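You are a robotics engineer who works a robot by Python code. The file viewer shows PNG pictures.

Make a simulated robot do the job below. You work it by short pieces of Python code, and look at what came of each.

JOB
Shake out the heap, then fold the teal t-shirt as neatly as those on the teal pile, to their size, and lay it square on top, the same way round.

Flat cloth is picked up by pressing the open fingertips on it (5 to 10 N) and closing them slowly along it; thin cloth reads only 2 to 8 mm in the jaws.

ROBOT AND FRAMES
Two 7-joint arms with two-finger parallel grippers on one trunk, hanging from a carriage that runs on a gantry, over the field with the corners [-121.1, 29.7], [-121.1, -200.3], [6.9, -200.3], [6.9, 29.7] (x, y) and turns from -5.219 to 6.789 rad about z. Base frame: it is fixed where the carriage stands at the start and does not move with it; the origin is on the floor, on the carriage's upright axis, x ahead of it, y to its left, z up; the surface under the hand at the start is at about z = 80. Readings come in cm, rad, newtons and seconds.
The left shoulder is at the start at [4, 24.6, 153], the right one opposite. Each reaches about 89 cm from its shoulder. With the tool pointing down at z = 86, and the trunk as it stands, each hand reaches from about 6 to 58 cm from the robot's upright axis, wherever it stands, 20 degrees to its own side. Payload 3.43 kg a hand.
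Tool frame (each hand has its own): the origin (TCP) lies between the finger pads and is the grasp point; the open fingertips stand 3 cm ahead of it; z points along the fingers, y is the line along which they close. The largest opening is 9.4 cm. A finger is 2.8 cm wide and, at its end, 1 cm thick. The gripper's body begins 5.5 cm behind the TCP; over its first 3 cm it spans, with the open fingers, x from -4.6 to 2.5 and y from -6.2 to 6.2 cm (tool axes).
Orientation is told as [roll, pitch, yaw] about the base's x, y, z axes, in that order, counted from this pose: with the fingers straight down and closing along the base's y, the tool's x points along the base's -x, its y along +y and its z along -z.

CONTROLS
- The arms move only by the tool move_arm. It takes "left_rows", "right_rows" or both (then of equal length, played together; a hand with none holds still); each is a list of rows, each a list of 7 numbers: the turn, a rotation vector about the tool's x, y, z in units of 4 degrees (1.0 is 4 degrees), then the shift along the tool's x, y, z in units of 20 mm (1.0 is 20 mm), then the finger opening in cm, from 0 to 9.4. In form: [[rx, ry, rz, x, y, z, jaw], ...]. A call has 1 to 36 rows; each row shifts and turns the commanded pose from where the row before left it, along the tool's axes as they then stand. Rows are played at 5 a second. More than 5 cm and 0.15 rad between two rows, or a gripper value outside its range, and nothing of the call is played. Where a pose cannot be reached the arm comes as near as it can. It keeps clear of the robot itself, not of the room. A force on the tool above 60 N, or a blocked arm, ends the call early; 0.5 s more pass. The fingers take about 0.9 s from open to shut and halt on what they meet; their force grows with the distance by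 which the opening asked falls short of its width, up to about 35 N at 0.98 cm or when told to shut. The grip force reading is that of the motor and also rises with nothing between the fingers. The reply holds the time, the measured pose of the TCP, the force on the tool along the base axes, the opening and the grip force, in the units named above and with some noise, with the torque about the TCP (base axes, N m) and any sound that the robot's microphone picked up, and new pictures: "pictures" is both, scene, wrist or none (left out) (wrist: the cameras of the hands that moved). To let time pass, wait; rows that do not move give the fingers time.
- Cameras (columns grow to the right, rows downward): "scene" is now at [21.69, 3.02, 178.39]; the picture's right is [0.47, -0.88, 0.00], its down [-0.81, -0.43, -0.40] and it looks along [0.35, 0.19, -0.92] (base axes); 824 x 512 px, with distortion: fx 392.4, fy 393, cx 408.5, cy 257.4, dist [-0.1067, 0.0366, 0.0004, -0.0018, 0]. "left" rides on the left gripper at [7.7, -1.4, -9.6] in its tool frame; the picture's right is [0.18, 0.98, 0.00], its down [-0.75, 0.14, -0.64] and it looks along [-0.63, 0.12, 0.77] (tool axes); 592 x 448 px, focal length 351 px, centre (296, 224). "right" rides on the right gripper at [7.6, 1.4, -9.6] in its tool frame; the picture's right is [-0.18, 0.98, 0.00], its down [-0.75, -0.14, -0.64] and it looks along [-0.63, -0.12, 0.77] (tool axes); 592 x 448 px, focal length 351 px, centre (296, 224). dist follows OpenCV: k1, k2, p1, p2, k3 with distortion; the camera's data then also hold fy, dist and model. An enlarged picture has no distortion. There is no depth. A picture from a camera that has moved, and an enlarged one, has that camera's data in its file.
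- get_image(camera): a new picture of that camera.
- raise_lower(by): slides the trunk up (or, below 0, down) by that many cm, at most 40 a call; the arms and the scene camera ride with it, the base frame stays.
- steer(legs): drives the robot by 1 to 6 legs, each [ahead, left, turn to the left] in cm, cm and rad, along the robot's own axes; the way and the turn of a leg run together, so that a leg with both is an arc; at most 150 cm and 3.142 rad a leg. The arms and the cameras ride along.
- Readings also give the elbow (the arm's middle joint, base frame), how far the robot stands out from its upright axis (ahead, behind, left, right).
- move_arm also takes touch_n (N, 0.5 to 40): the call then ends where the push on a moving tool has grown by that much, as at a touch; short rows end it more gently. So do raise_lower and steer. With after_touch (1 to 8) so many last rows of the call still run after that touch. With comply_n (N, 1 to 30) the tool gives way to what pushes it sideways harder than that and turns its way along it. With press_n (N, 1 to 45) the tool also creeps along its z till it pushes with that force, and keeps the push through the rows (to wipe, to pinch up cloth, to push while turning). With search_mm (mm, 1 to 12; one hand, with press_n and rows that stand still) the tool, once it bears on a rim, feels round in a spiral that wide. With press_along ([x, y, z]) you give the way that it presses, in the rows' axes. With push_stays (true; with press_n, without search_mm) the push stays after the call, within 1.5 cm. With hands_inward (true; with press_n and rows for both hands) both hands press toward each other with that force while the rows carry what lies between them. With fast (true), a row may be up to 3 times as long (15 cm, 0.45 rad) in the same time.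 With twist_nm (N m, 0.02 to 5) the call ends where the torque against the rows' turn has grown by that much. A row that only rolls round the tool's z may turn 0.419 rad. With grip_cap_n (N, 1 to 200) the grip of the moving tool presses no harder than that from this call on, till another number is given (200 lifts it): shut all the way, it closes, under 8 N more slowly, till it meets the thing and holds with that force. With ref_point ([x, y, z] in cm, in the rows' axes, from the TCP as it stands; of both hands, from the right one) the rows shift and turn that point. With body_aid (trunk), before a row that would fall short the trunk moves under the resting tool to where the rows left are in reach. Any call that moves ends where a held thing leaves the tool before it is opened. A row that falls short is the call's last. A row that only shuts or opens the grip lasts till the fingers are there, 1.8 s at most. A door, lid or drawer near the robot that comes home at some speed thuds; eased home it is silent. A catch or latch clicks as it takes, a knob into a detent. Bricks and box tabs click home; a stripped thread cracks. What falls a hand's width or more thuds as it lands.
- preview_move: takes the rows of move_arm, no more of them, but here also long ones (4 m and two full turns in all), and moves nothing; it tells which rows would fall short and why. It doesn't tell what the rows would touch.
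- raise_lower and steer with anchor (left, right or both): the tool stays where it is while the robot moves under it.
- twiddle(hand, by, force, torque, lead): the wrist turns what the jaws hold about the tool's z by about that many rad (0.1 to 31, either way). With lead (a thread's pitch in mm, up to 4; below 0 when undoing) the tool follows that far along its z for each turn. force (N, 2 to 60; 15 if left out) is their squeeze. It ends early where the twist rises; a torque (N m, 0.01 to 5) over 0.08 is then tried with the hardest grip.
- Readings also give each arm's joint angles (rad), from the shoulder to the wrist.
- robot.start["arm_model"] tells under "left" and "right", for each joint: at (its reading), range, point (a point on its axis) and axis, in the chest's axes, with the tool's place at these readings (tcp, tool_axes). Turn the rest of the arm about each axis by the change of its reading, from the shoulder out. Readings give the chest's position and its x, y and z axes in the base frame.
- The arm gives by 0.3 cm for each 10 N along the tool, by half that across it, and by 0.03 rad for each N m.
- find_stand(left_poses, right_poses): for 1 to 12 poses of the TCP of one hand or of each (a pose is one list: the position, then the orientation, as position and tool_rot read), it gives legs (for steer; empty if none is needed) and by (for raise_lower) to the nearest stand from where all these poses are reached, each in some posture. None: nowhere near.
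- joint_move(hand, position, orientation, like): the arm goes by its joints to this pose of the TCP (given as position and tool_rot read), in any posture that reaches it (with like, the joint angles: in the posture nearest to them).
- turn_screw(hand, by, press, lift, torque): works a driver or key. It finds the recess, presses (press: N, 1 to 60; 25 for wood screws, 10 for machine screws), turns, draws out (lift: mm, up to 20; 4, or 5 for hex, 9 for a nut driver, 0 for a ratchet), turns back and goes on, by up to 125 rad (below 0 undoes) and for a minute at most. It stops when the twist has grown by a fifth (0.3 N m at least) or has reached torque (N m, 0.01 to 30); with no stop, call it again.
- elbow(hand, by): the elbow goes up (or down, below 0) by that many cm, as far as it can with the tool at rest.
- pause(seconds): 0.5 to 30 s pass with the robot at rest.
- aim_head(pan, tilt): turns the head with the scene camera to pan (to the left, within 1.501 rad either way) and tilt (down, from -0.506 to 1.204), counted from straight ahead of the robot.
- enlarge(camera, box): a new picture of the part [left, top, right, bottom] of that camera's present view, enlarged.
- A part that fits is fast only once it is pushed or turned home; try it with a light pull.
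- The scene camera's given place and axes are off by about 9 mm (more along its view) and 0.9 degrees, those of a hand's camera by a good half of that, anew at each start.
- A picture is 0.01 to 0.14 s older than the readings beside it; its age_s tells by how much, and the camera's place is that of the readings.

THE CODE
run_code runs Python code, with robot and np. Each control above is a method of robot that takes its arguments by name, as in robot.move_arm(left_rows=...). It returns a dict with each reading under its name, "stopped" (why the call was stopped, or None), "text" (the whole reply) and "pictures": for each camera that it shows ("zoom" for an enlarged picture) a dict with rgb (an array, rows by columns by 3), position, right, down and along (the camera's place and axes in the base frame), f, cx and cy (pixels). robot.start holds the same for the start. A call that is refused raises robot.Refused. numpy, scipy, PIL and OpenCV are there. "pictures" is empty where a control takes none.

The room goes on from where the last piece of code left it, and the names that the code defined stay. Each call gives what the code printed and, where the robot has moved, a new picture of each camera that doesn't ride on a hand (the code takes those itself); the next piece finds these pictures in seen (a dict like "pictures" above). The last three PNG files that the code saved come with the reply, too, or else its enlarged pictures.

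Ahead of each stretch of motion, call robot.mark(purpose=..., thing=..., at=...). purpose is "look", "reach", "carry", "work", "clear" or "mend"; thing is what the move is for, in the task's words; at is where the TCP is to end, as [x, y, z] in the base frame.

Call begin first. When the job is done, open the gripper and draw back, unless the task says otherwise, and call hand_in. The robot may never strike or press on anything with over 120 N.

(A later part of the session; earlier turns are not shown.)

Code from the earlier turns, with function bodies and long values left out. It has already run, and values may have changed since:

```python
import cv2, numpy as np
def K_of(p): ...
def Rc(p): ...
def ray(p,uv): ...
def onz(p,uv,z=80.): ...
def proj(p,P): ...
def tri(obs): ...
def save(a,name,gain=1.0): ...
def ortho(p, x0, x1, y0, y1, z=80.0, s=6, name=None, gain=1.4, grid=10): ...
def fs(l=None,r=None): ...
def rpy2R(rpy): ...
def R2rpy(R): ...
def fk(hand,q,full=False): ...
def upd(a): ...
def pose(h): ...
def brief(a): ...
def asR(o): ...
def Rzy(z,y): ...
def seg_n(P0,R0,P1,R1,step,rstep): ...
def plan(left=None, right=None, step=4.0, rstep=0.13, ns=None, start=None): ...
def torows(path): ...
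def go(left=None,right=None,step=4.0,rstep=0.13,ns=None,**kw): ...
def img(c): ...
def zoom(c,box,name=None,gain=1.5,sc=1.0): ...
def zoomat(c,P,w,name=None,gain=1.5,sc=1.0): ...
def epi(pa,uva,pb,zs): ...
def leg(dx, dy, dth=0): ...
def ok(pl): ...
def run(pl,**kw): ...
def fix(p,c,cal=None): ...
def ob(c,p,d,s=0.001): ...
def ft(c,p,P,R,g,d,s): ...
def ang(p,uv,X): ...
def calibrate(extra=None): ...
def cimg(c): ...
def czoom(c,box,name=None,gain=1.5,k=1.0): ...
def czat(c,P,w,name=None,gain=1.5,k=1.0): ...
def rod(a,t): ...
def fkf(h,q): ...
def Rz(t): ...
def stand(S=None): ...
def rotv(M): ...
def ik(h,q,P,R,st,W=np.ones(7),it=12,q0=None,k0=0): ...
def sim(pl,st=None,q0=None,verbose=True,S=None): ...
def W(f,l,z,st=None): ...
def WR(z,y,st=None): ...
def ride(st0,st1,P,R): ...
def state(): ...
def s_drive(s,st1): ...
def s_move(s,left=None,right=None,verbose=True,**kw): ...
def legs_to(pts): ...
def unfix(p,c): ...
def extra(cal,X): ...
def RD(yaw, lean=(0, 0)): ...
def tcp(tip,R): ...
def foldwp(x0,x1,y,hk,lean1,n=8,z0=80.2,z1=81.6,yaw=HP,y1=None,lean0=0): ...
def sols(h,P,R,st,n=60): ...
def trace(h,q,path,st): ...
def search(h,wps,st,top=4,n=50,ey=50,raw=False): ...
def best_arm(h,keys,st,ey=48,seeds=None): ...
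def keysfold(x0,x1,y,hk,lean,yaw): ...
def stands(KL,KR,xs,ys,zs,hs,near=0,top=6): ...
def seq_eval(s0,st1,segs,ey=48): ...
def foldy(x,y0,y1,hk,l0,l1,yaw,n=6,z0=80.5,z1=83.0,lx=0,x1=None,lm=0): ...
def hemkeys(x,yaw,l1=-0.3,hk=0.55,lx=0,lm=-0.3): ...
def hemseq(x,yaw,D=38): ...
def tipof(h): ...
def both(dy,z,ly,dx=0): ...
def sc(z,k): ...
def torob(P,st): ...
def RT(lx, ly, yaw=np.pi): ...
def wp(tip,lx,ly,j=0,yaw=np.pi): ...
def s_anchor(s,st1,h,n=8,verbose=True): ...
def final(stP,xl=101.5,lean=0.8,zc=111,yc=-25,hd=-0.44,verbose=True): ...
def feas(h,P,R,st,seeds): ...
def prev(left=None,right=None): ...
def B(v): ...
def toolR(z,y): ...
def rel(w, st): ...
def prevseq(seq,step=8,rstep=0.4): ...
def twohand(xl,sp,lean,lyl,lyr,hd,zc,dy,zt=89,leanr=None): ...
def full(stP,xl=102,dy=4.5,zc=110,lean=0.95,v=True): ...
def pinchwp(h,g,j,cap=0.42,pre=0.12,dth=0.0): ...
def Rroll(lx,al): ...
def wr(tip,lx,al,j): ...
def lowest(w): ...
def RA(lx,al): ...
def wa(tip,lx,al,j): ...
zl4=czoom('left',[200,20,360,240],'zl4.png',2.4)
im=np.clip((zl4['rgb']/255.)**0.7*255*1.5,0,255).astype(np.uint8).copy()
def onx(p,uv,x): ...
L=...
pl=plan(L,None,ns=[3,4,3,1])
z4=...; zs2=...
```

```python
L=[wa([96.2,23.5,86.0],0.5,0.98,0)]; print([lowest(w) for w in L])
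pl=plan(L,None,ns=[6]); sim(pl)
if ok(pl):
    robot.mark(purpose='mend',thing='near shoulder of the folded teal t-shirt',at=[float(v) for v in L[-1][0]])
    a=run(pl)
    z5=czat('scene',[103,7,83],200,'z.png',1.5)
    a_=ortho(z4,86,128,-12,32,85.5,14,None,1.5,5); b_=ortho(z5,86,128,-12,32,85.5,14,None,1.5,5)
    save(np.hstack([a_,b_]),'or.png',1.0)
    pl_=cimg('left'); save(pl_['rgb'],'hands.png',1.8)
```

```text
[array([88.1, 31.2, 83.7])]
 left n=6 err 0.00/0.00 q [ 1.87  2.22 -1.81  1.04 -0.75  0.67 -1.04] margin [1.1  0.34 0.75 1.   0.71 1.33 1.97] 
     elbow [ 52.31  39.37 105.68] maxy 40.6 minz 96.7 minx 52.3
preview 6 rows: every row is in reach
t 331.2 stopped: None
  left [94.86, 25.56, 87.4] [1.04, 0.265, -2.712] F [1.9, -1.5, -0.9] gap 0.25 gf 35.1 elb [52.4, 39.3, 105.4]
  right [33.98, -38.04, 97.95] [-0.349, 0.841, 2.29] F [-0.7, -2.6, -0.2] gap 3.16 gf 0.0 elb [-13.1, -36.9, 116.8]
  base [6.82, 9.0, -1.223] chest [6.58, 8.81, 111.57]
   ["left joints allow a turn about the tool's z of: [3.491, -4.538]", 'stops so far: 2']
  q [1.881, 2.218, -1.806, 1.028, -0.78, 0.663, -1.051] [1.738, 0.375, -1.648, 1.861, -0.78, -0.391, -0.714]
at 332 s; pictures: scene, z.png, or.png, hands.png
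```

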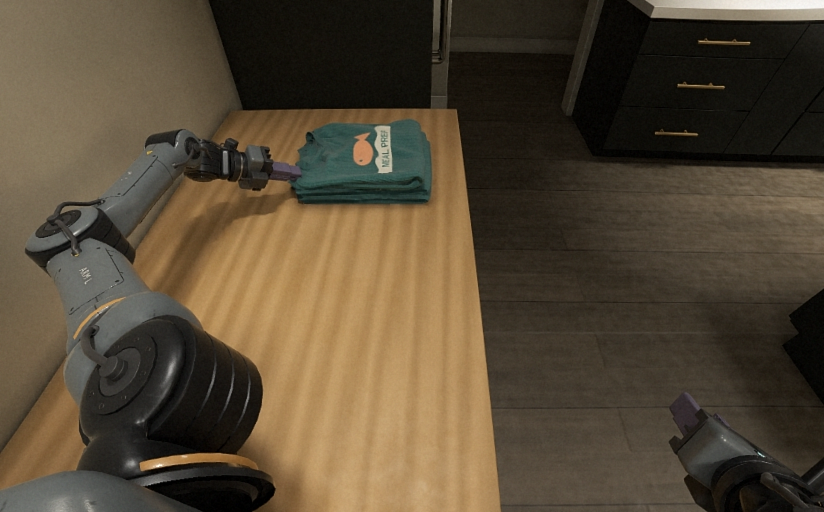

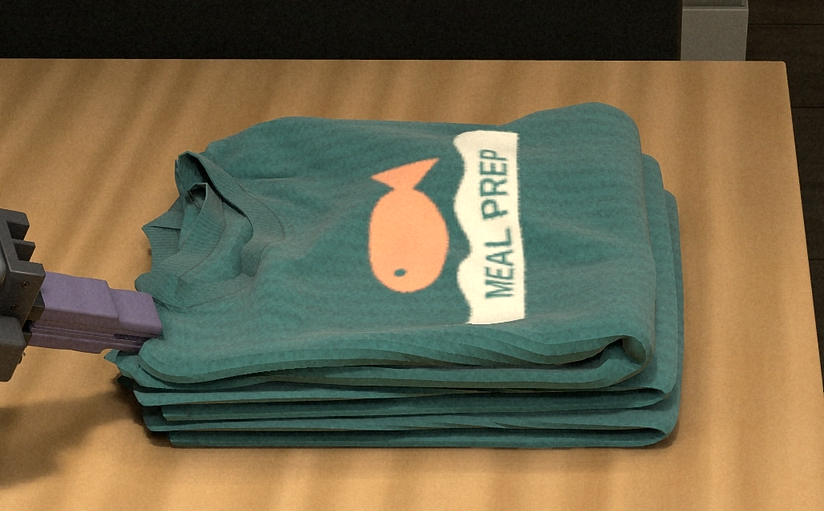

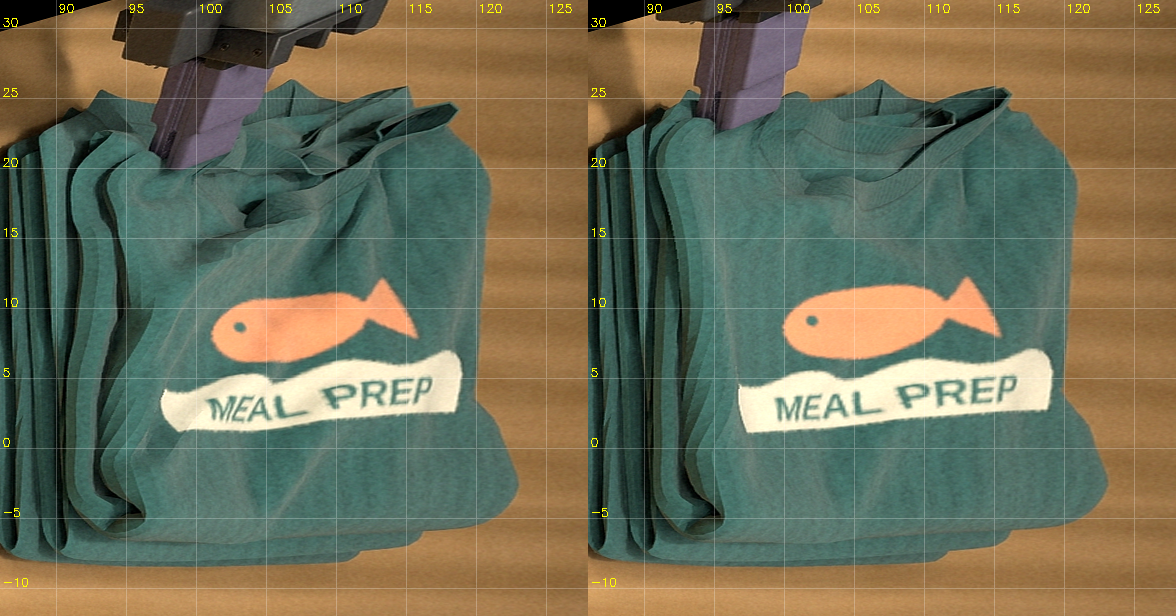

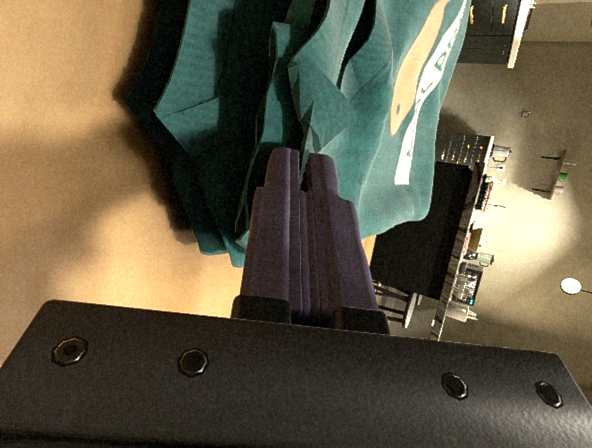

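```python
L=[wa([96.2,23.2,86.5],0.5,0.98,1.7),wa([95.6,26.3,87.2],0.5,0.98,1.9),wa([97,28,90.5],0.6,0.75,1.9),wa([107,22,95],0.85,0.1,1.9)]; print([lowest(w) for w in L])
pl=plan(L,None,ns=[3,3,2,6]); sim(pl)
if ok(pl):
    robot.mark(purpose='clear',thing='near shoulder of the folded teal t-shirt',at=[float(v) for v in L[-1][0]])
    a=run(pl)
    z5=czat('scene',[103,7,83],200,'z.png',1.5)
    pl_=cimg('left'); save(pl_['rgb'],'hands.png',1.6)
    ortho(pl_,98,126,-10,32,85.5,20,'or.png',1.7,2)
```

```text
[array([88.1, 30.9, 84.2]), array([87.5, 34. , 84.9]), array([88.5, 35.5, 89.4]), array([97.7, 28.4, 96.5])]
 left n=14 err 0.00/0.00 q [ 1.34  1.98 -1.4   1.17 -0.76 -0.18 -1.14] margin [1.09 0.3  0.77 0.96 0.66 1.28 1.86] 
     elbow [ 58.04  33.99 114.53] maxy 43.0 minz 96.9 minx 50.8
preview 14 rows: every row is in reach
t 334.9 stopped: None
  left [104.76, 22.27, 96.88] [0.145, 0.843, -3.035] F [1.5, 1.2, -1.3] gap 1.8 gf 0.1 elb [58.0, 34.0, 114.5]
  right [33.89, -37.97, 97.91] [-0.349, 0.841, 2.292] F [0.5, -1.0, -1.6] gap 3.16 gf 0.1 elb [-13.1, -36.9, 116.8]
  base [6.81, 9.01, -1.223] chest [6.5, 8.87, 111.54]
   ["left joints allow a turn about the tool's z of: [3.665, -5.061]", 'stops so far: 2']
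  q [1.333, 1.974, -1.395, 1.164, -0.759, -0.18, -1.143] [1.74, 0.375, -1.648, 1.861, -0.78, -0.391, -0.712]
at 335 s; pictures: scene, z.png, hands.png, or.png
```

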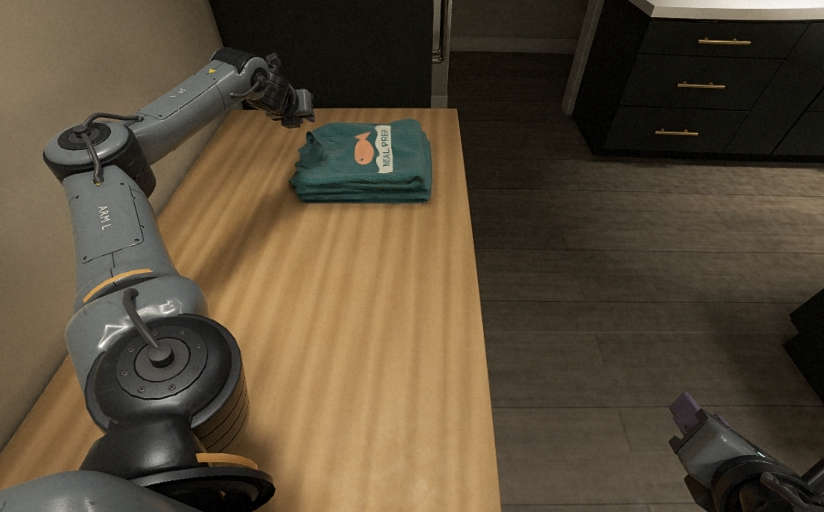

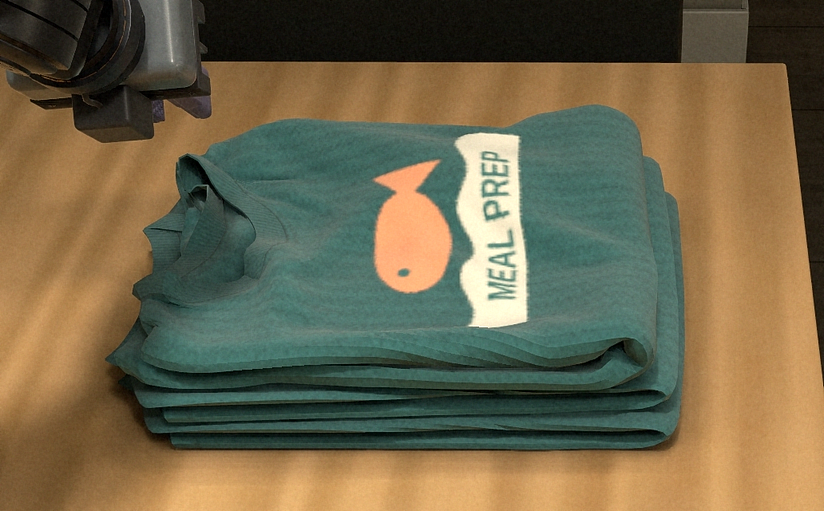

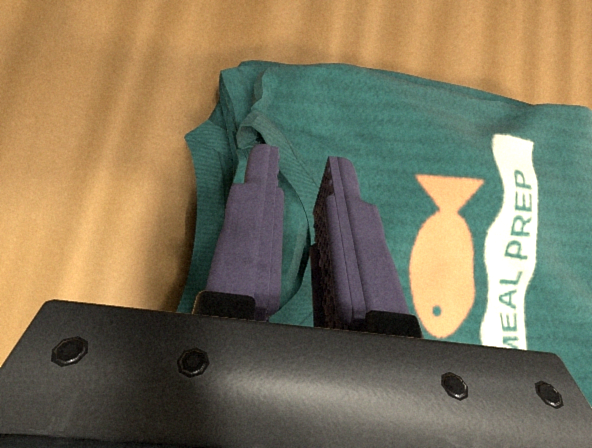

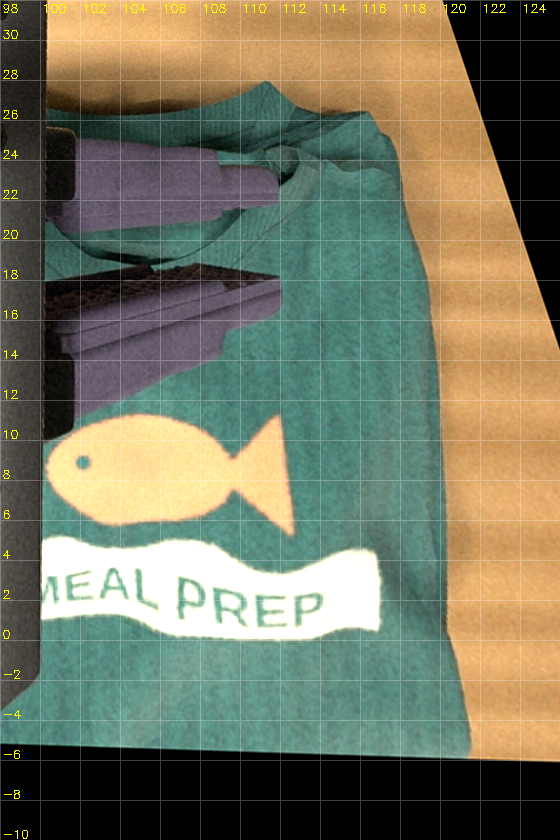

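```python
zs=czat('scene',[112,20,86],70,'zs.png',1.8)
zl=czoom('left',[190,45,350,165],'zl.png',1.9)
for n,a_,b_ in [('banner far top',(463,135),(497,135)),('banner far bottom',(519,135),(533,141)),('tail top',(373,180),(416,174)),('tail bottom',(440,159),(484,179)),('eye',(403,272),(436,310))]:
    print(n,tri([(z5,a_),(pl_,b_)]))
zf=czat('scene',[106,-3,86],110,'zf.png',1.8)
```

```text
banner far top (array([115.36,   6.08,  87.55]), [0.12, 0.12])
banner far bottom (array([115.85,   2.4 ,  87.23]), [0.05, 0.05])
tail top (array([111.57,  11.8 ,  86.39]), [0.09, 0.09])
tail bottom (array([111.67,   7.29,  87.85]), [0.05, 0.05])
eye (array([102.2 ,   8.95,  85.55]), [0.01, 0.01])
at 335 s; pictures: zs.png, zl.png, zf.png
```

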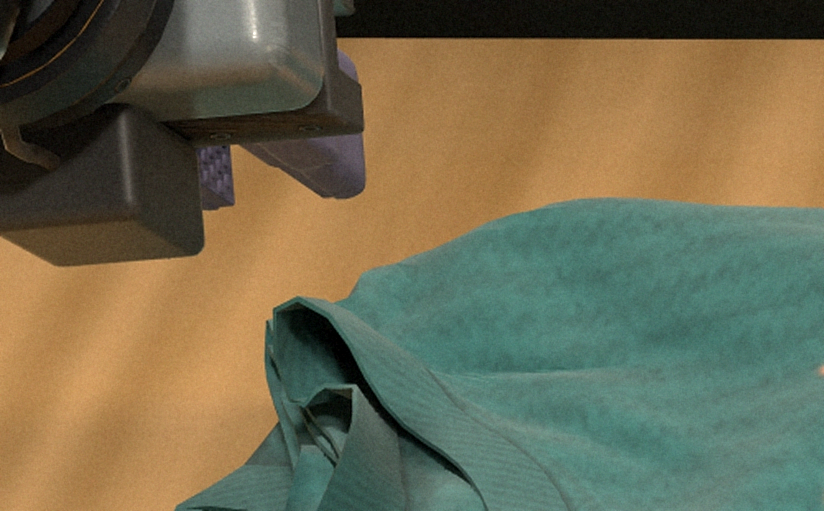

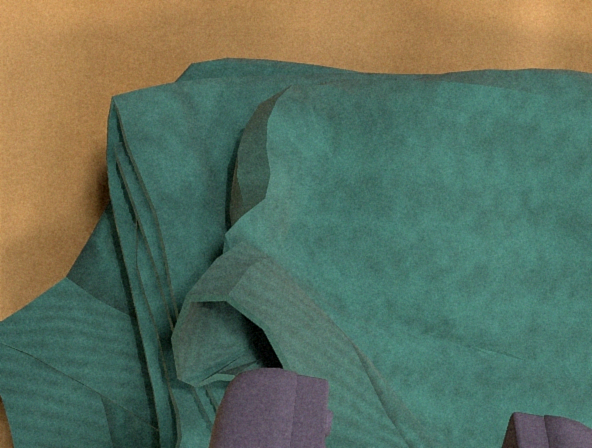

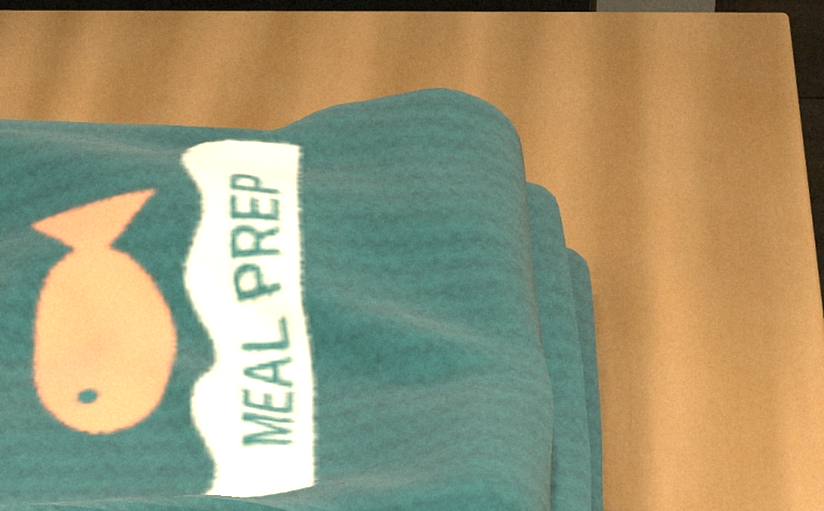

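```python
L=[wp([114.8,1.0,91.0],0.95,0.05,8.4)]; L2=[wp([114.8,1.0,85.6],0.95,0.05,8.4)]; print([lowest(w) for w in L+L2])
pl=plan(L,None,step=3.5); sim(pl); s=s_move(state(),left=L,verbose=False); s_move(s,left=L2)
print(prev(L+L2))
if ok(pl):
    robot.mark(purpose='work',thing='puffed far side of the folded teal t-shirt',at=[float(v) for v in L2[-1][0]])
    a=run(pl)
    pb=cimg('left'); save(pb['rgb'],'hands.png',1.6)
    zb=czat('scene',[103,7,83],200,'z.png',1.5)
```

```text
[array([105.6,   7.6,  92. ]), array([105.6,   7.6,  86.6])]
 left n=7 err 0.00/0.00 q [ 1.33  1.36 -1.34  0.61 -0.61 -0.35 -1.31] margin [1.64 0.66 1.17 0.58 0.72 1.66 1.7 ] 
     elbow [ 64.95  15.13 109.82] maxy 32.2 minz 103.7 minx 59.3
 left n=2 err 0.00/0.00 q [ 1.19  1.3  -1.37  0.54 -0.51 -0.27 -1.22] margin [1.71 1.23 1.19 0.51 0.91 1.7  1.74] 
     elbow [ 64.81  13.67 107.71] maxy 14.6 minz 98.3 minx 64.8
every row is in reach
preview 7 rows: every row is in reach
t 336.7 stopped: None
  left [112.38, 0.95, 92.8] [0.056, 0.949, -3.135] F [1.6, 2.8, -2.8] gap 8.37 gf 0.0 elb [65.0, 15.2, 109.6]
  right [33.93, -38.04, 97.95] [-0.349, 0.841, 2.292] F [-0.3, -0.3, -0.5] gap 3.16 gf 0.0 elb [-13.1, -36.9, 116.8]
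  base [6.81, 9.0, -1.223] chest [6.53, 8.81, 111.55]
   ["left joints allow a turn about the tool's z of: [1.92, -6.283]", 'stops so far: 2']
  q [1.29, 1.358, -1.269, 0.62, -0.614, -0.367, -1.328] [1.74, 0.375, -1.648, 1.861, -0.782, -0.391, -0.712]
at 337 s; pictures: scene, hands.png, z.png
```

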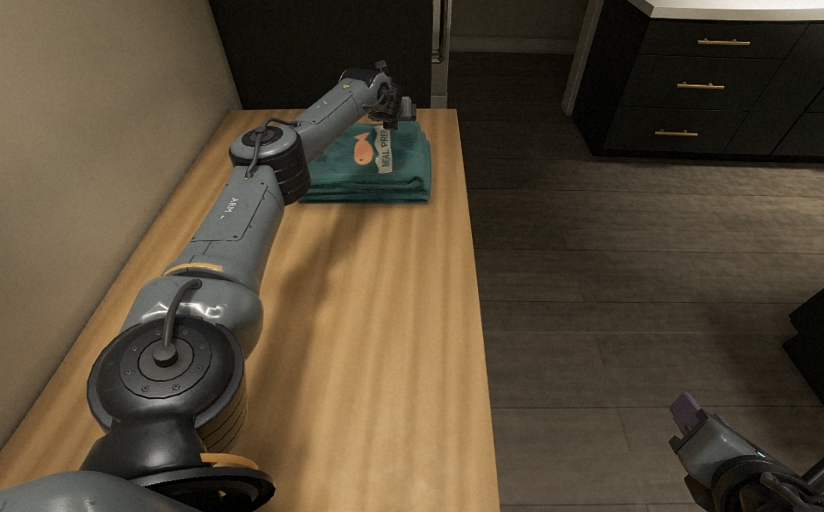

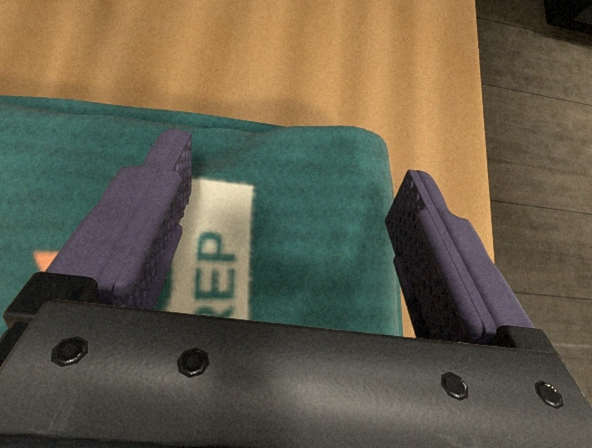

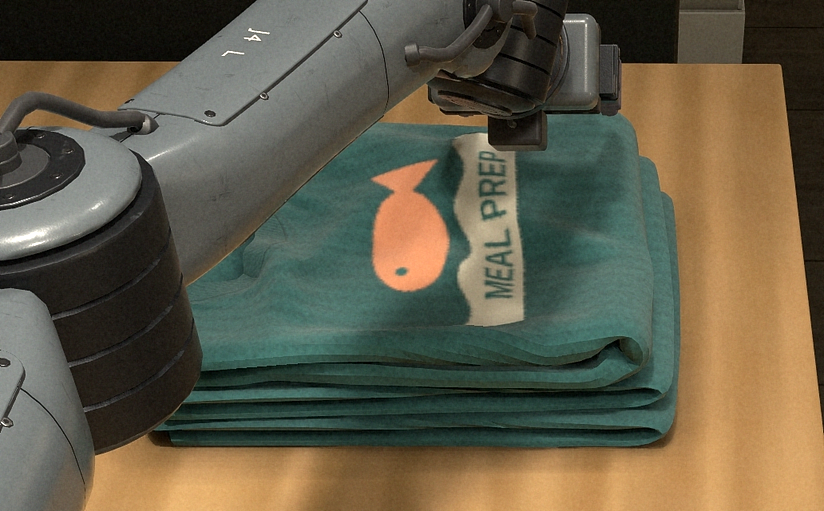

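```python
for uv in [(388,150),(394,250),(402,330),(360,127),(270,127),(100,105),(100,117)]:
    print(uv,[onz(pb,uv,z)[0].round(1).tolist() for z in (83.2,85.5,87.5)])
print(tri([(z5,(519,135)),(pb,(254,184))]), tri([(z5,(600,104)),(pb,(352,127))]), tri([(z5,(640,130)),(pb,(386,143))]))
czoom('left',[280,100,440,340],'zl.png',1.9)
```

```text
(388, 150) [[121.1, -6.7, 83.2], [119.8, -5.6, 85.5], [118.7, -4.7, 87.5]]
(394, 250) [[114.1, -7.1, 83.2], [113.5, -6.0, 85.5], [113.1, -5.0, 87.5]]
(402, 330) [[109.1, -7.6, 83.2], [109.1, -6.4, 85.5], [109.2, -5.4, 87.5]]
(360, 127) [[122.6, -4.6, 83.2], [121.1, -3.7, 85.5], [119.8, -3.0, 87.5]]
(270, 127) [[121.5, 1.7, 83.2], [120.1, 1.8, 85.5], [118.9, 2.0, 87.5]]
(100, 105) [[121.1, 12.1, 83.2], [119.8, 11.1, 85.5], [118.6, 10.2, 87.5]]
(100, 117) [[120.3, 12.0, 83.2], [119.1, 11.0, 85.5], [118.0, 10.1, 87.5]]
(array([115.75,   2.43,  87.23]), [0.02, 0.02]) (array([120.09,  -2.82,  87.06]), [0.13, 0.13]) (array([120.64,  -5.72,  84.91]), [0.0, 0.0])
at 337 s; pictures: zl.png
```

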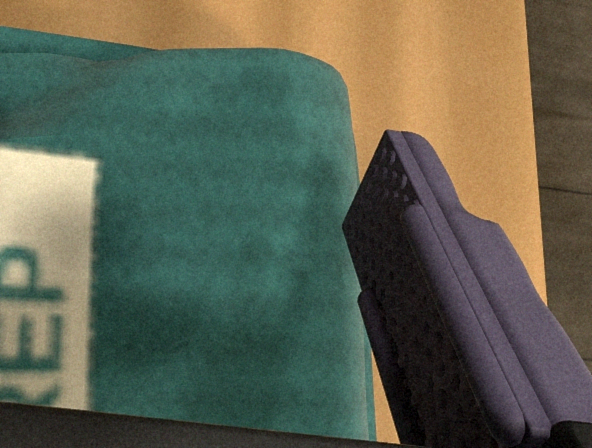

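```python
L2=[wp([114.8,1.0,85.5],0.95,0.05,8.4)]
pl=plan(L2,None,ns=[6])
if ok(pl):
    a=run(pl,touch_n=9); print(tipof('left'))
    zb2=czat('scene',[103,7,83],200,'z0.png',1.5); p1=cimg('left')
    pl=plan([wp([114.3,1.0,91.0],0.95,0.05,8.4)],None,ns=[3])
    if ok(pl): a=run(pl)
    pb2=cimg('left'); save(np.hstack([p1['rgb'],pb2['rgb']]),'hands.png',1.6)
    zb3=czat('scene',[103,7,83],200,'z.png',1.5)
```

```text
preview 6 rows: every row is in reach
t 339.5 stopped: stopped in row 6 (left hand): the force on the tool changed by as much as was asked; the commanded pose now lies on the row's line, as far along as the tool got
  left [112.62, 1.18, 88.09] [0.04, 0.956, 3.128] F [1.6, -0.7, 1.3] gap 8.34 gf 0.0 elb [64.8, 14.1, 107.8]
  right [33.99, -38.03, 97.94] [-0.349, 0.841, 2.29] F [-0.9, -0.6, -0.8] gap 3.16 gf 0.0 elb [-13.2, -36.9, 116.8]
  base [6.82, 9.0, -1.223] chest [6.59, 8.82, 111.54]
   ["left joints allow a turn about the tool's z of: [2.269, -6.283]", 'stops so far: 2', "stopped in row 6 (left hand): the force on the tool changed by as much as was asked; the commanded pose now lies on the row's line, as far along as the tool got"]
  q [1.164, 1.312, -1.29, 0.56, -0.517, -0.293, -1.272] [1.74, 0.375, -1.648, 1.861, -0.78, -0.391, -0.712]
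[114.99   1.03  86.42]
preview 3 rows: every row is in reach
t 340.6 stopped: None
  left [111.86, 1.26, 92.53] [0.052, 0.946, -3.136] F [0.4, -0.9, -2.1] gap 8.37 gf 0.1 elb [64.9, 16.3, 109.6]
  right [33.94, -38.0, 97.93] [-0.349, 0.841, 2.29] F [-1.3, -0.7, -0.9] gap 3.16 gf 0.1 elb [-13.2, -36.9, 116.8]
  base [6.82, 9.0, -1.223] chest [6.54, 8.85, 111.54]
   ["left joints allow a turn about the tool's z of: [1.92, -6.283]", 'stops so far: 2']
  q [1.253, 1.388, -1.248, 0.679, -0.621, -0.382, -1.299] [1.74, 0.375, -1.648, 1.861, -0.78, -0.391, -0.712]
at 341 s; pictures: scene, z0.png, hands.png, z.png
```

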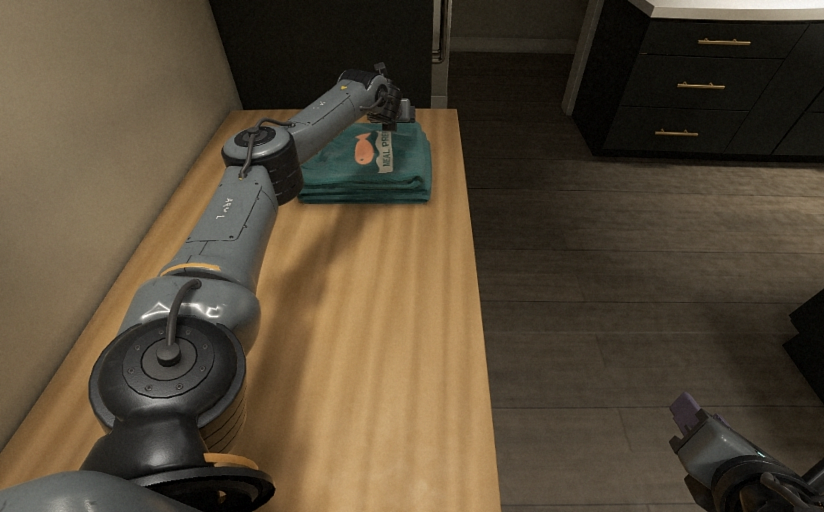

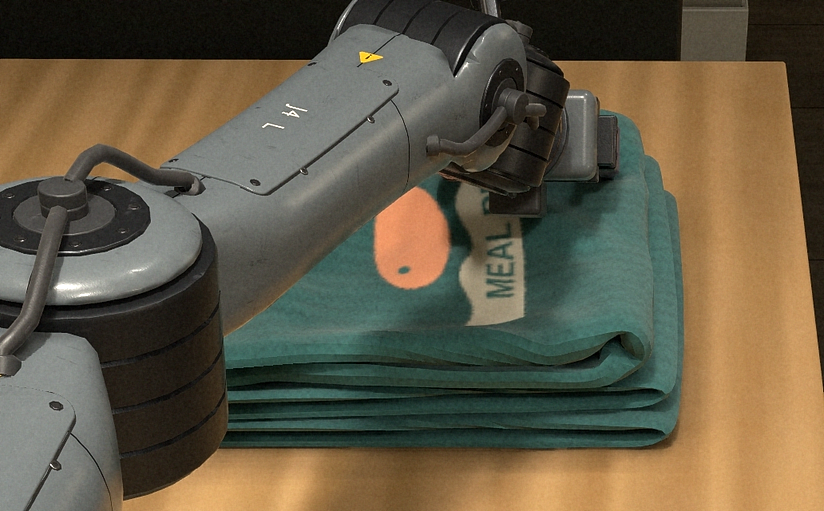

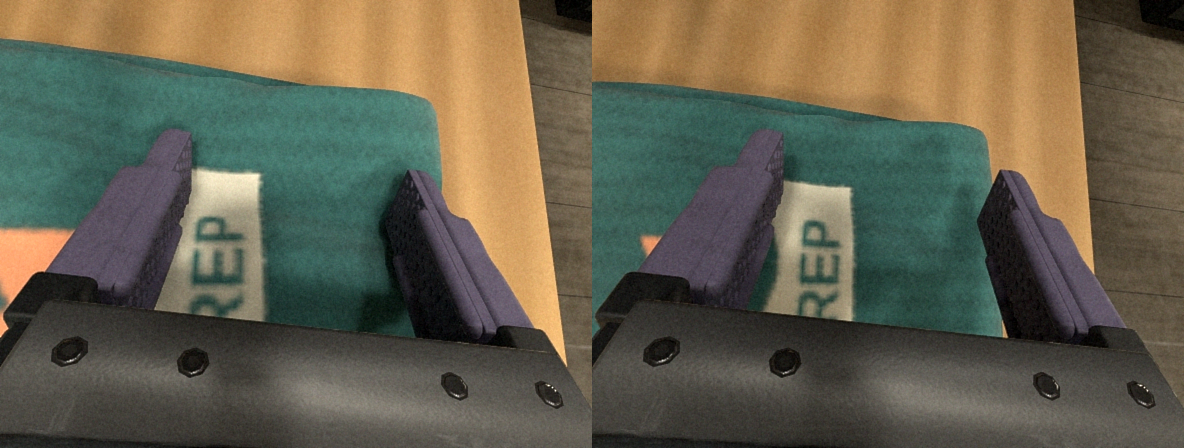

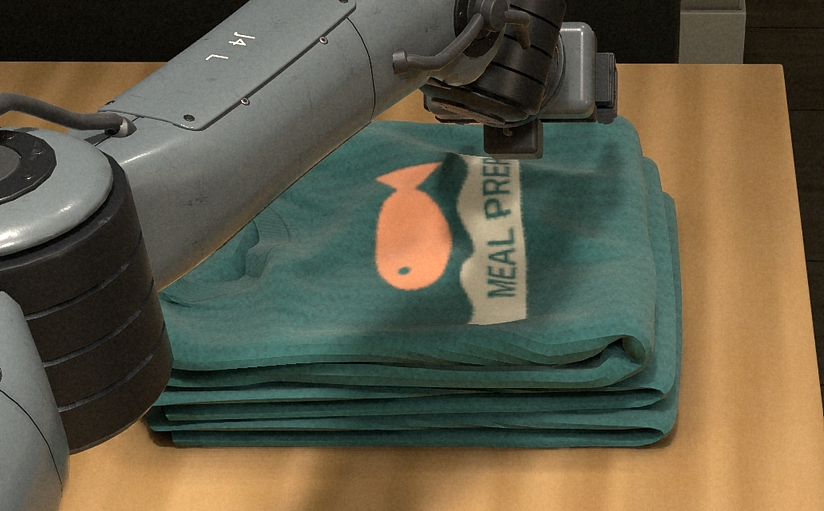

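```python
zq=czat('scene',[110,5,86],70,'zq.png',1.9)
print('tail top',tri([(zb3,(375,181)),(pb2,(49,237))]))
for z in (85.5,86,86.5,87,87.5): print(z,'banner corner',onz(pb2,(258,187),z)[0].round(2),'fold corner',onz(pb2,(388,135),z)[0].round(2))
for n,P in [('tail bottom old',[111.67,7.29,87.85]),('tail top old',[111.57,11.8,86.39]),('banner old',[115.8,2.4,87.23])]:
    print(n,proj(zq,np.array([P])).round(0),proj(pb2,np.array([P])).round(0))
save(pb2['rgb'],'hands.png',1.7)
```

```text
tail top (array([111.58,  11.75,  86.21]), [0.01, 0.01])
85.5 banner corner [115.6   2.5  85.5] fold corner [120.11  -5.1   85.5 ]
86 banner corner [115.41   2.52  86.  ] fold corner [119.8   -4.87  86.  ]
86.5 banner corner [115.23   2.54  86.5 ] fold corner [119.49  -4.64  86.5 ]
87 banner corner [115.04   2.56  87.  ] fold corner [119.18  -4.41  87.  ]
87.5 banner corner [114.85   2.58  87.5 ] fold corner [118.87  -4.18  87.5 ]
tail bottom old [[370. 255.]] [[143. 238.]]
tail top old [[183. 313.]] [[ 46. 236.]]
banner old [[592. 188.]] [[263. 172.]]
at 341 s; pictures: zq.png, hands.png
```

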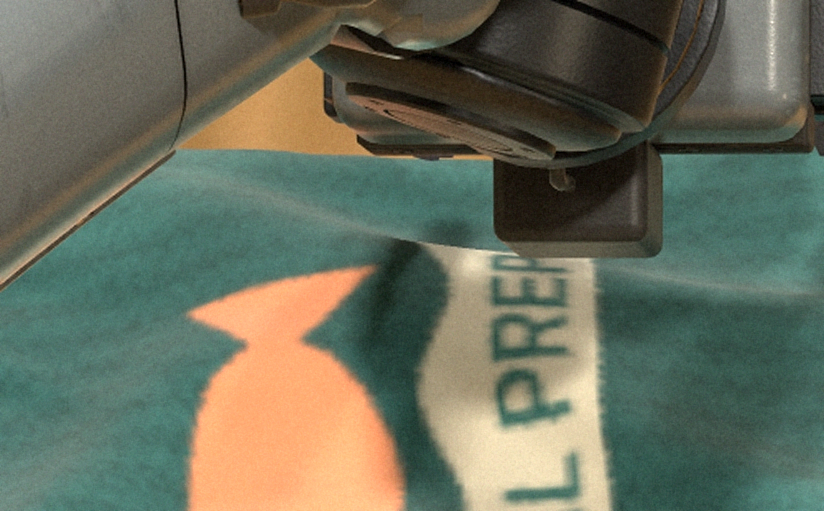

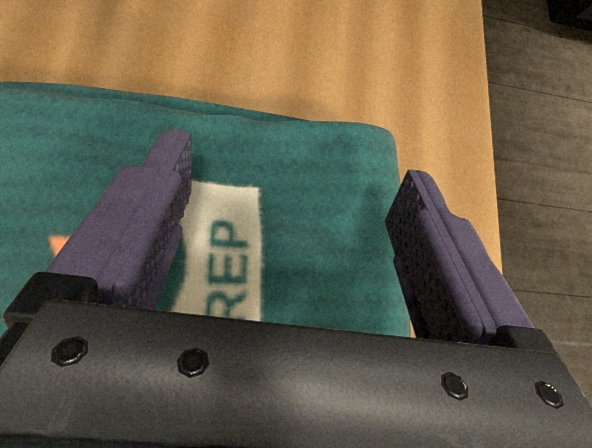

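```python
L=[wp([111.8,2.0,89.2],0.95,0.02,8.4),wp([112.3,2.0,87.3],0.95,0.02,8.4),wp([113.3,2.0,86.4],0.95,0.02,8.4),wp([113.5,2.0,87.2],0.95,0.02,8.4),wp([111,1.5,90.5],0.93,0.02,8.4),wp([105.5,0.4,90.0],0.88,0.02,8.4)]
pl=plan(L,None,ns=[2,2,3,1,2,2]); sim(pl)
if ok(pl):
    robot.mark(purpose='work',thing='ridge and fold of the folded teal t-shirt',at=[float(v) for v in L[2][0]])
    a=run(pl)
    pb3=cimg('left'); save(pb3['rgb'],'hands.png',1.6)
    zb4=czat('scene',[103,7,83],200,'z.png',1.5)
```

```text
left n=12 err 0.00/0.00 q [ 1.19  1.6  -1.26  1.21 -0.82 -0.56 -0.94] margin [1.77 0.96 1.26 0.7  0.64 1.45 1.79] 
     elbow [ 63.7   23.02 111.7 ] maxy 23.0 minz 99.1 minx 63.7
preview 12 rows: every row is in reach
t 343.5 stopped: None
  left [103.2, 0.46, 91.89] [0.023, 0.887, 3.142] F [1.8, 0.8, -2.3] gap 8.37 gf 0.0 elb [63.6, 23.2, 111.8]
  right [33.93, -38.02, 97.94] [-0.349, 0.841, 2.29] F [-0.3, -1.3, -0.5] gap 3.16 gf 0.0 elb [-13.2, -36.9, 116.8]
  base [6.81, 9.0, -1.223] chest [6.54, 8.83, 111.55]
   ["left joints allow a turn about the tool's z of: [1.92, -3.84]", 'stops so far: 2']
  q [1.155, 1.607, -1.236, 1.216, -0.813, -0.56, -0.939] [1.74, 0.375, -1.648, 1.861, -0.78, -0.389, -0.712]
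at 343 s; pictures: scene, hands.png, z.png
```

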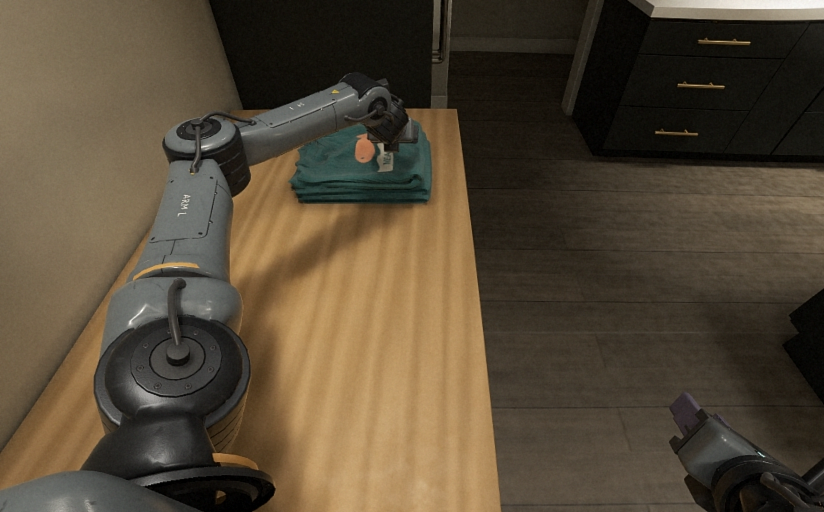

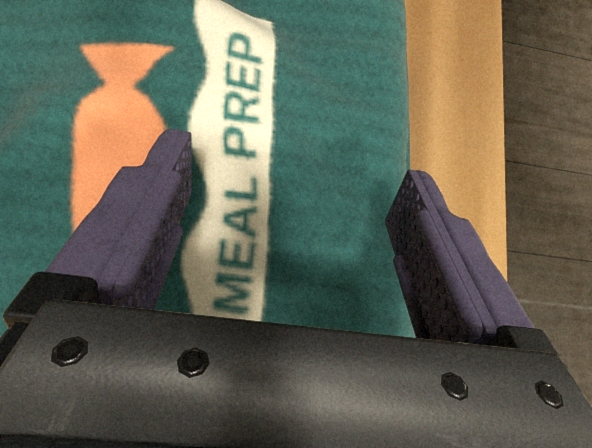

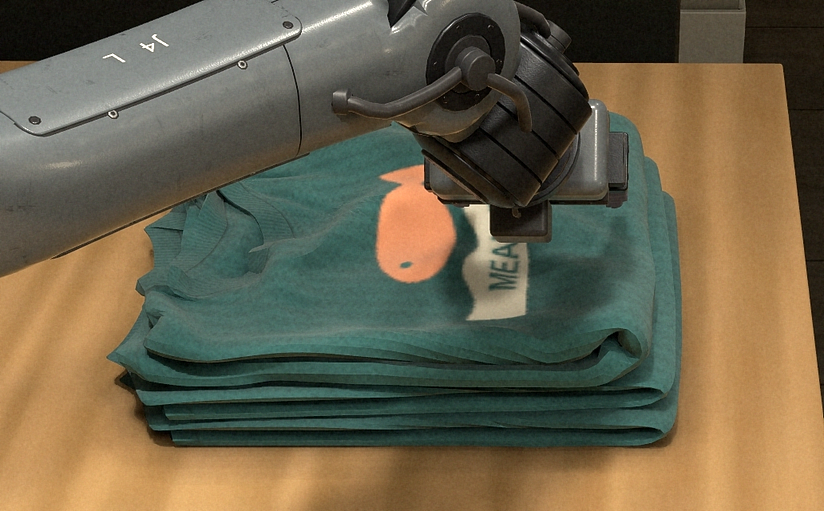

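```python
pl=plan([wp([105.5,0.4,85.3],0.88,0.02,8.4)],None,ns=[5])
if ok(pl):
    robot.mark(purpose='work',thing='fold of the teal t-shirt',at=[103.3,0.4,87.5])
    a=run(pl,touch_n=9); print(tipof('left'))
    L=[wp([104.5,0.4,89.6],0.86,0.02,8.4),wp([96,0.3,89.8],0.7,0.0,8.4)]
    pl=plan(L,None,ns=[2,3]); sim(pl)
    if ok(pl):
        robot.mark(purpose='work',thing='fold of the teal t-shirt',at=[94.1,0.3,87.7])
        a=run(pl)
        pb4=cimg('left'); save(pb4['rgb'],'hands.png',1.6)
        zb5=czat('scene',[103,7,83],200,'z.png',1.5)
```

```text
preview 5 rows: every row is in reach
t 346.1 stopped: stopped in row 5 (left hand): the force on the tool changed by as much as was asked; the commanded pose now lies on the row's line, as far along as the tool got
  left [103.3, 0.37, 87.63] [0.021, 0.878, 3.14] F [0.6, -0.6, -0.4] gap 8.37 gf 0.1 elb [63.9, 22.4, 111.0]
  right [33.97, -38.02, 97.94] [-0.349, 0.841, 2.29] F [-0.5, -1.4, -0.3] gap 3.16 gf 0.0 elb [-13.1, -36.9, 116.8]
  base [6.82, 9.0, -1.223] chest [6.57, 8.82, 111.54]
   ["left joints allow a turn about the tool's z of: [2.094, -3.84]", 'stops so far: 2', "stopped in row 5 (left hand): the force on the tool changed by as much as was asked; the commanded pose now lies on the row's line, as far along as the tool got"]
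  q [1.08, 1.576, -1.288, 1.187, -0.719, -0.529, -0.902] [1.74, 0.375, -1.648, 1.861, -0.78, -0.391, -0.712]
[105.53   0.31  85.78]
 left n=5 err 0.00/0.00 q [ 1.19  1.68 -1.18  1.48 -1.19 -0.55 -0.65] margin [1.77 0.88 1.31 1.03 0.27 1.44 2.1 ] 
     elbow [ 62.88  25.44 113.  ] maxy 25.4 minz 101.8 minx 62.9
preview 5 rows: every row is in reach
t 347.6 stopped: None
  left [94.12, 0.32, 91.89] [-0.002, 0.7, -3.142] F [1.3, -0.5, -0.2] gap 8.37 gf 0.0 elb [62.9, 25.4, 113.1]
  right [33.91, -38.02, 97.93] [-0.349, 0.841, 2.292] F [-0.3, -2.2, -2.5] gap 3.16 gf 0.0 elb [-13.2, -36.9, 116.8]
  base [6.81, 9.0, -1.223] chest [6.52, 8.83, 111.54]
   ["left joints allow a turn about the tool's z of: [2.269, -3.665]", 'stops so far: 2']
  q [1.161, 1.681, -1.15, 1.48, -1.19, -0.546, -0.644] [1.74, 0.375, -1.648, 1.861, -0.78, -0.389, -0.712]
at 348 s; pictures: scene, hands.png, z.png
```

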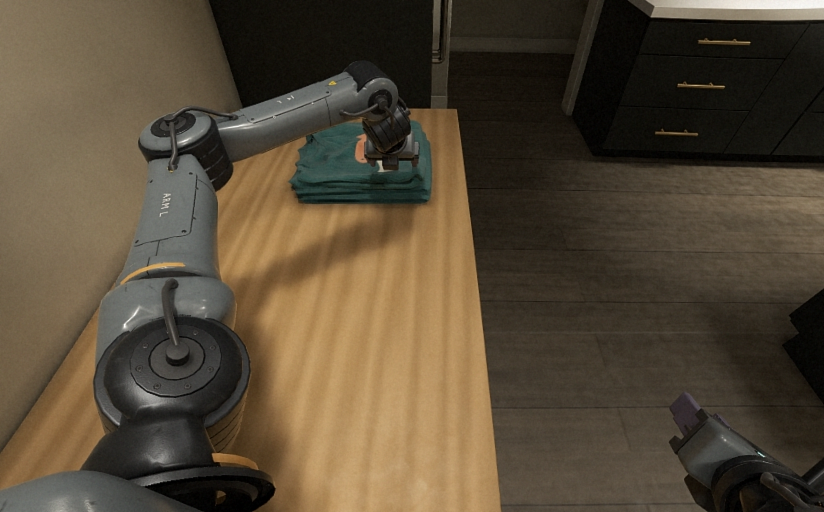

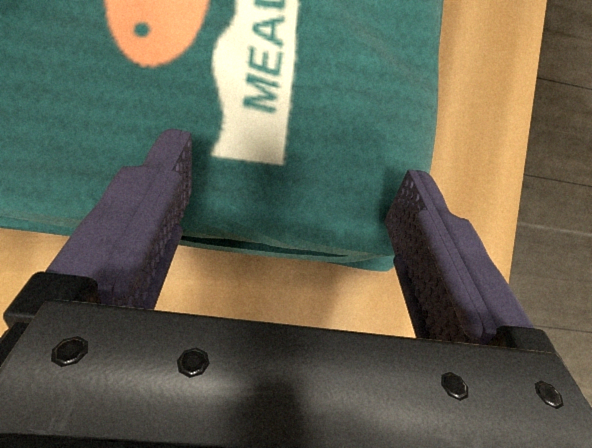

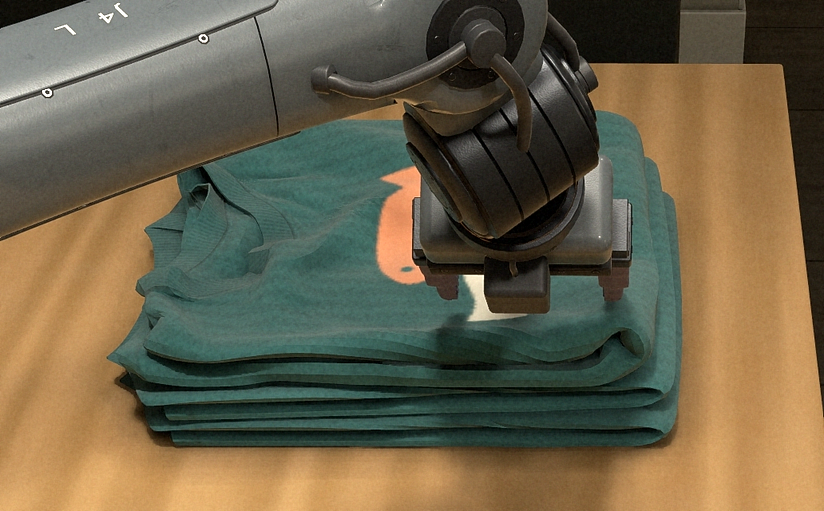

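```python
pl=plan([wp([96,0.3,85.0],0.7,0.0,8.4)],None,ns=[5])
if ok(pl):
    a=run(pl,touch_n=9); print(tipof('left'))
    L=[wp([96.3,0.8,89.8],0.7,0.0,8.4),wp([101,10,93],0.78,0.05,4),wp([108.5,24,93],0.85,0.12,0.6)]
    pl=plan(L,None,ns=[2,3,4]); sim(pl)
    if ok(pl):
        robot.mark(purpose='work',thing='far collar tip of the folded teal t-shirt',at=[float(v) for v in L[-1][0]])
        a=run(pl)
        zb6=czat('scene',[103,7,83],200,'z.png',1.5)
        zs=czat('scene',[111,21,86],70,'zs.png',1.8)
        pb5=cimg('left'); zl=czoom('left',[200,40,400,190],None,1.8); save(np.hstack([pb5['rgb'],zl['rgb']]),'hands.png',1.7)
```

```text
preview 5 rows: every row is in reach
t 350.2 stopped: stopped in row 5 (left hand): the force on the tool changed by as much as was asked; the commanded pose now lies on the row's line, as far along as the tool got
  left [94.21, 0.22, 88.15] [0.003, 0.7, -3.136] F [0.2, 1.0, 2.4] gap 8.37 gf 0.1 elb [63.0, 25.2, 112.8]
  right [34.0, -38.02, 97.94] [-0.349, 0.841, 2.29] F [-1.0, -0.6, 0.0] gap 3.16 gf 0.0 elb [-13.1, -36.9, 116.8]
  base [6.82, 9.0, -1.223] chest [6.59, 8.83, 111.54]
   ["left joints allow a turn about the tool's z of: [2.443, -3.665]", 'stops so far: 2', "stopped in row 5 (left hand): the force on the tool changed by as much as was asked; the commanded pose now lies on the row's line, as far along as the tool got"]
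  q [1.094, 1.676, -1.211, 1.484, -1.072, -0.536, -0.623] [1.74, 0.375, -1.648, 1.861, -0.78, -0.391, -0.712]
[96.08  0.22 85.93]
 left n=9 err 0.00/0.00 q [ 1.14  1.96 -1.45  1.06 -0.57  0.04 -1.13] margin [1.82 0.59 1.12 1.03 0.29 1.47 1.87] 
     elbow [ 58.57  33.01 116.07] maxy 33.3 minz 104.6 minx 58.3
preview 9 rows: every row is in reach
t 352.5 stopped: None
  left [106.3, 24.41, 94.8] [0.121, 0.845, 3.138] F [0.4, 0.2, -2.9] gap 0.53 gf 0.0 elb [58.6, 32.9, 116.3]
  right [33.95, -38.02, 97.95] [-0.349, 0.841, 2.29] F [-0.8, -1.2, -1.3] gap 3.16 gf 0.1 elb [-13.2, -36.9, 116.8]
  base [6.82, 9.0, -1.223] chest [6.55, 8.83, 111.53]
   ["left joints allow a turn about the tool's z of: [3.665, -5.236]", 'stops so far: 2']
  q [1.115, 1.96, -1.445, 1.058, -0.559, 0.052, -1.119] [1.74, 0.375, -1.648, 1.861, -0.782, -0.389, -0.712]
at 352 s; pictures: scene, z.png, zs.png, hands.png
```

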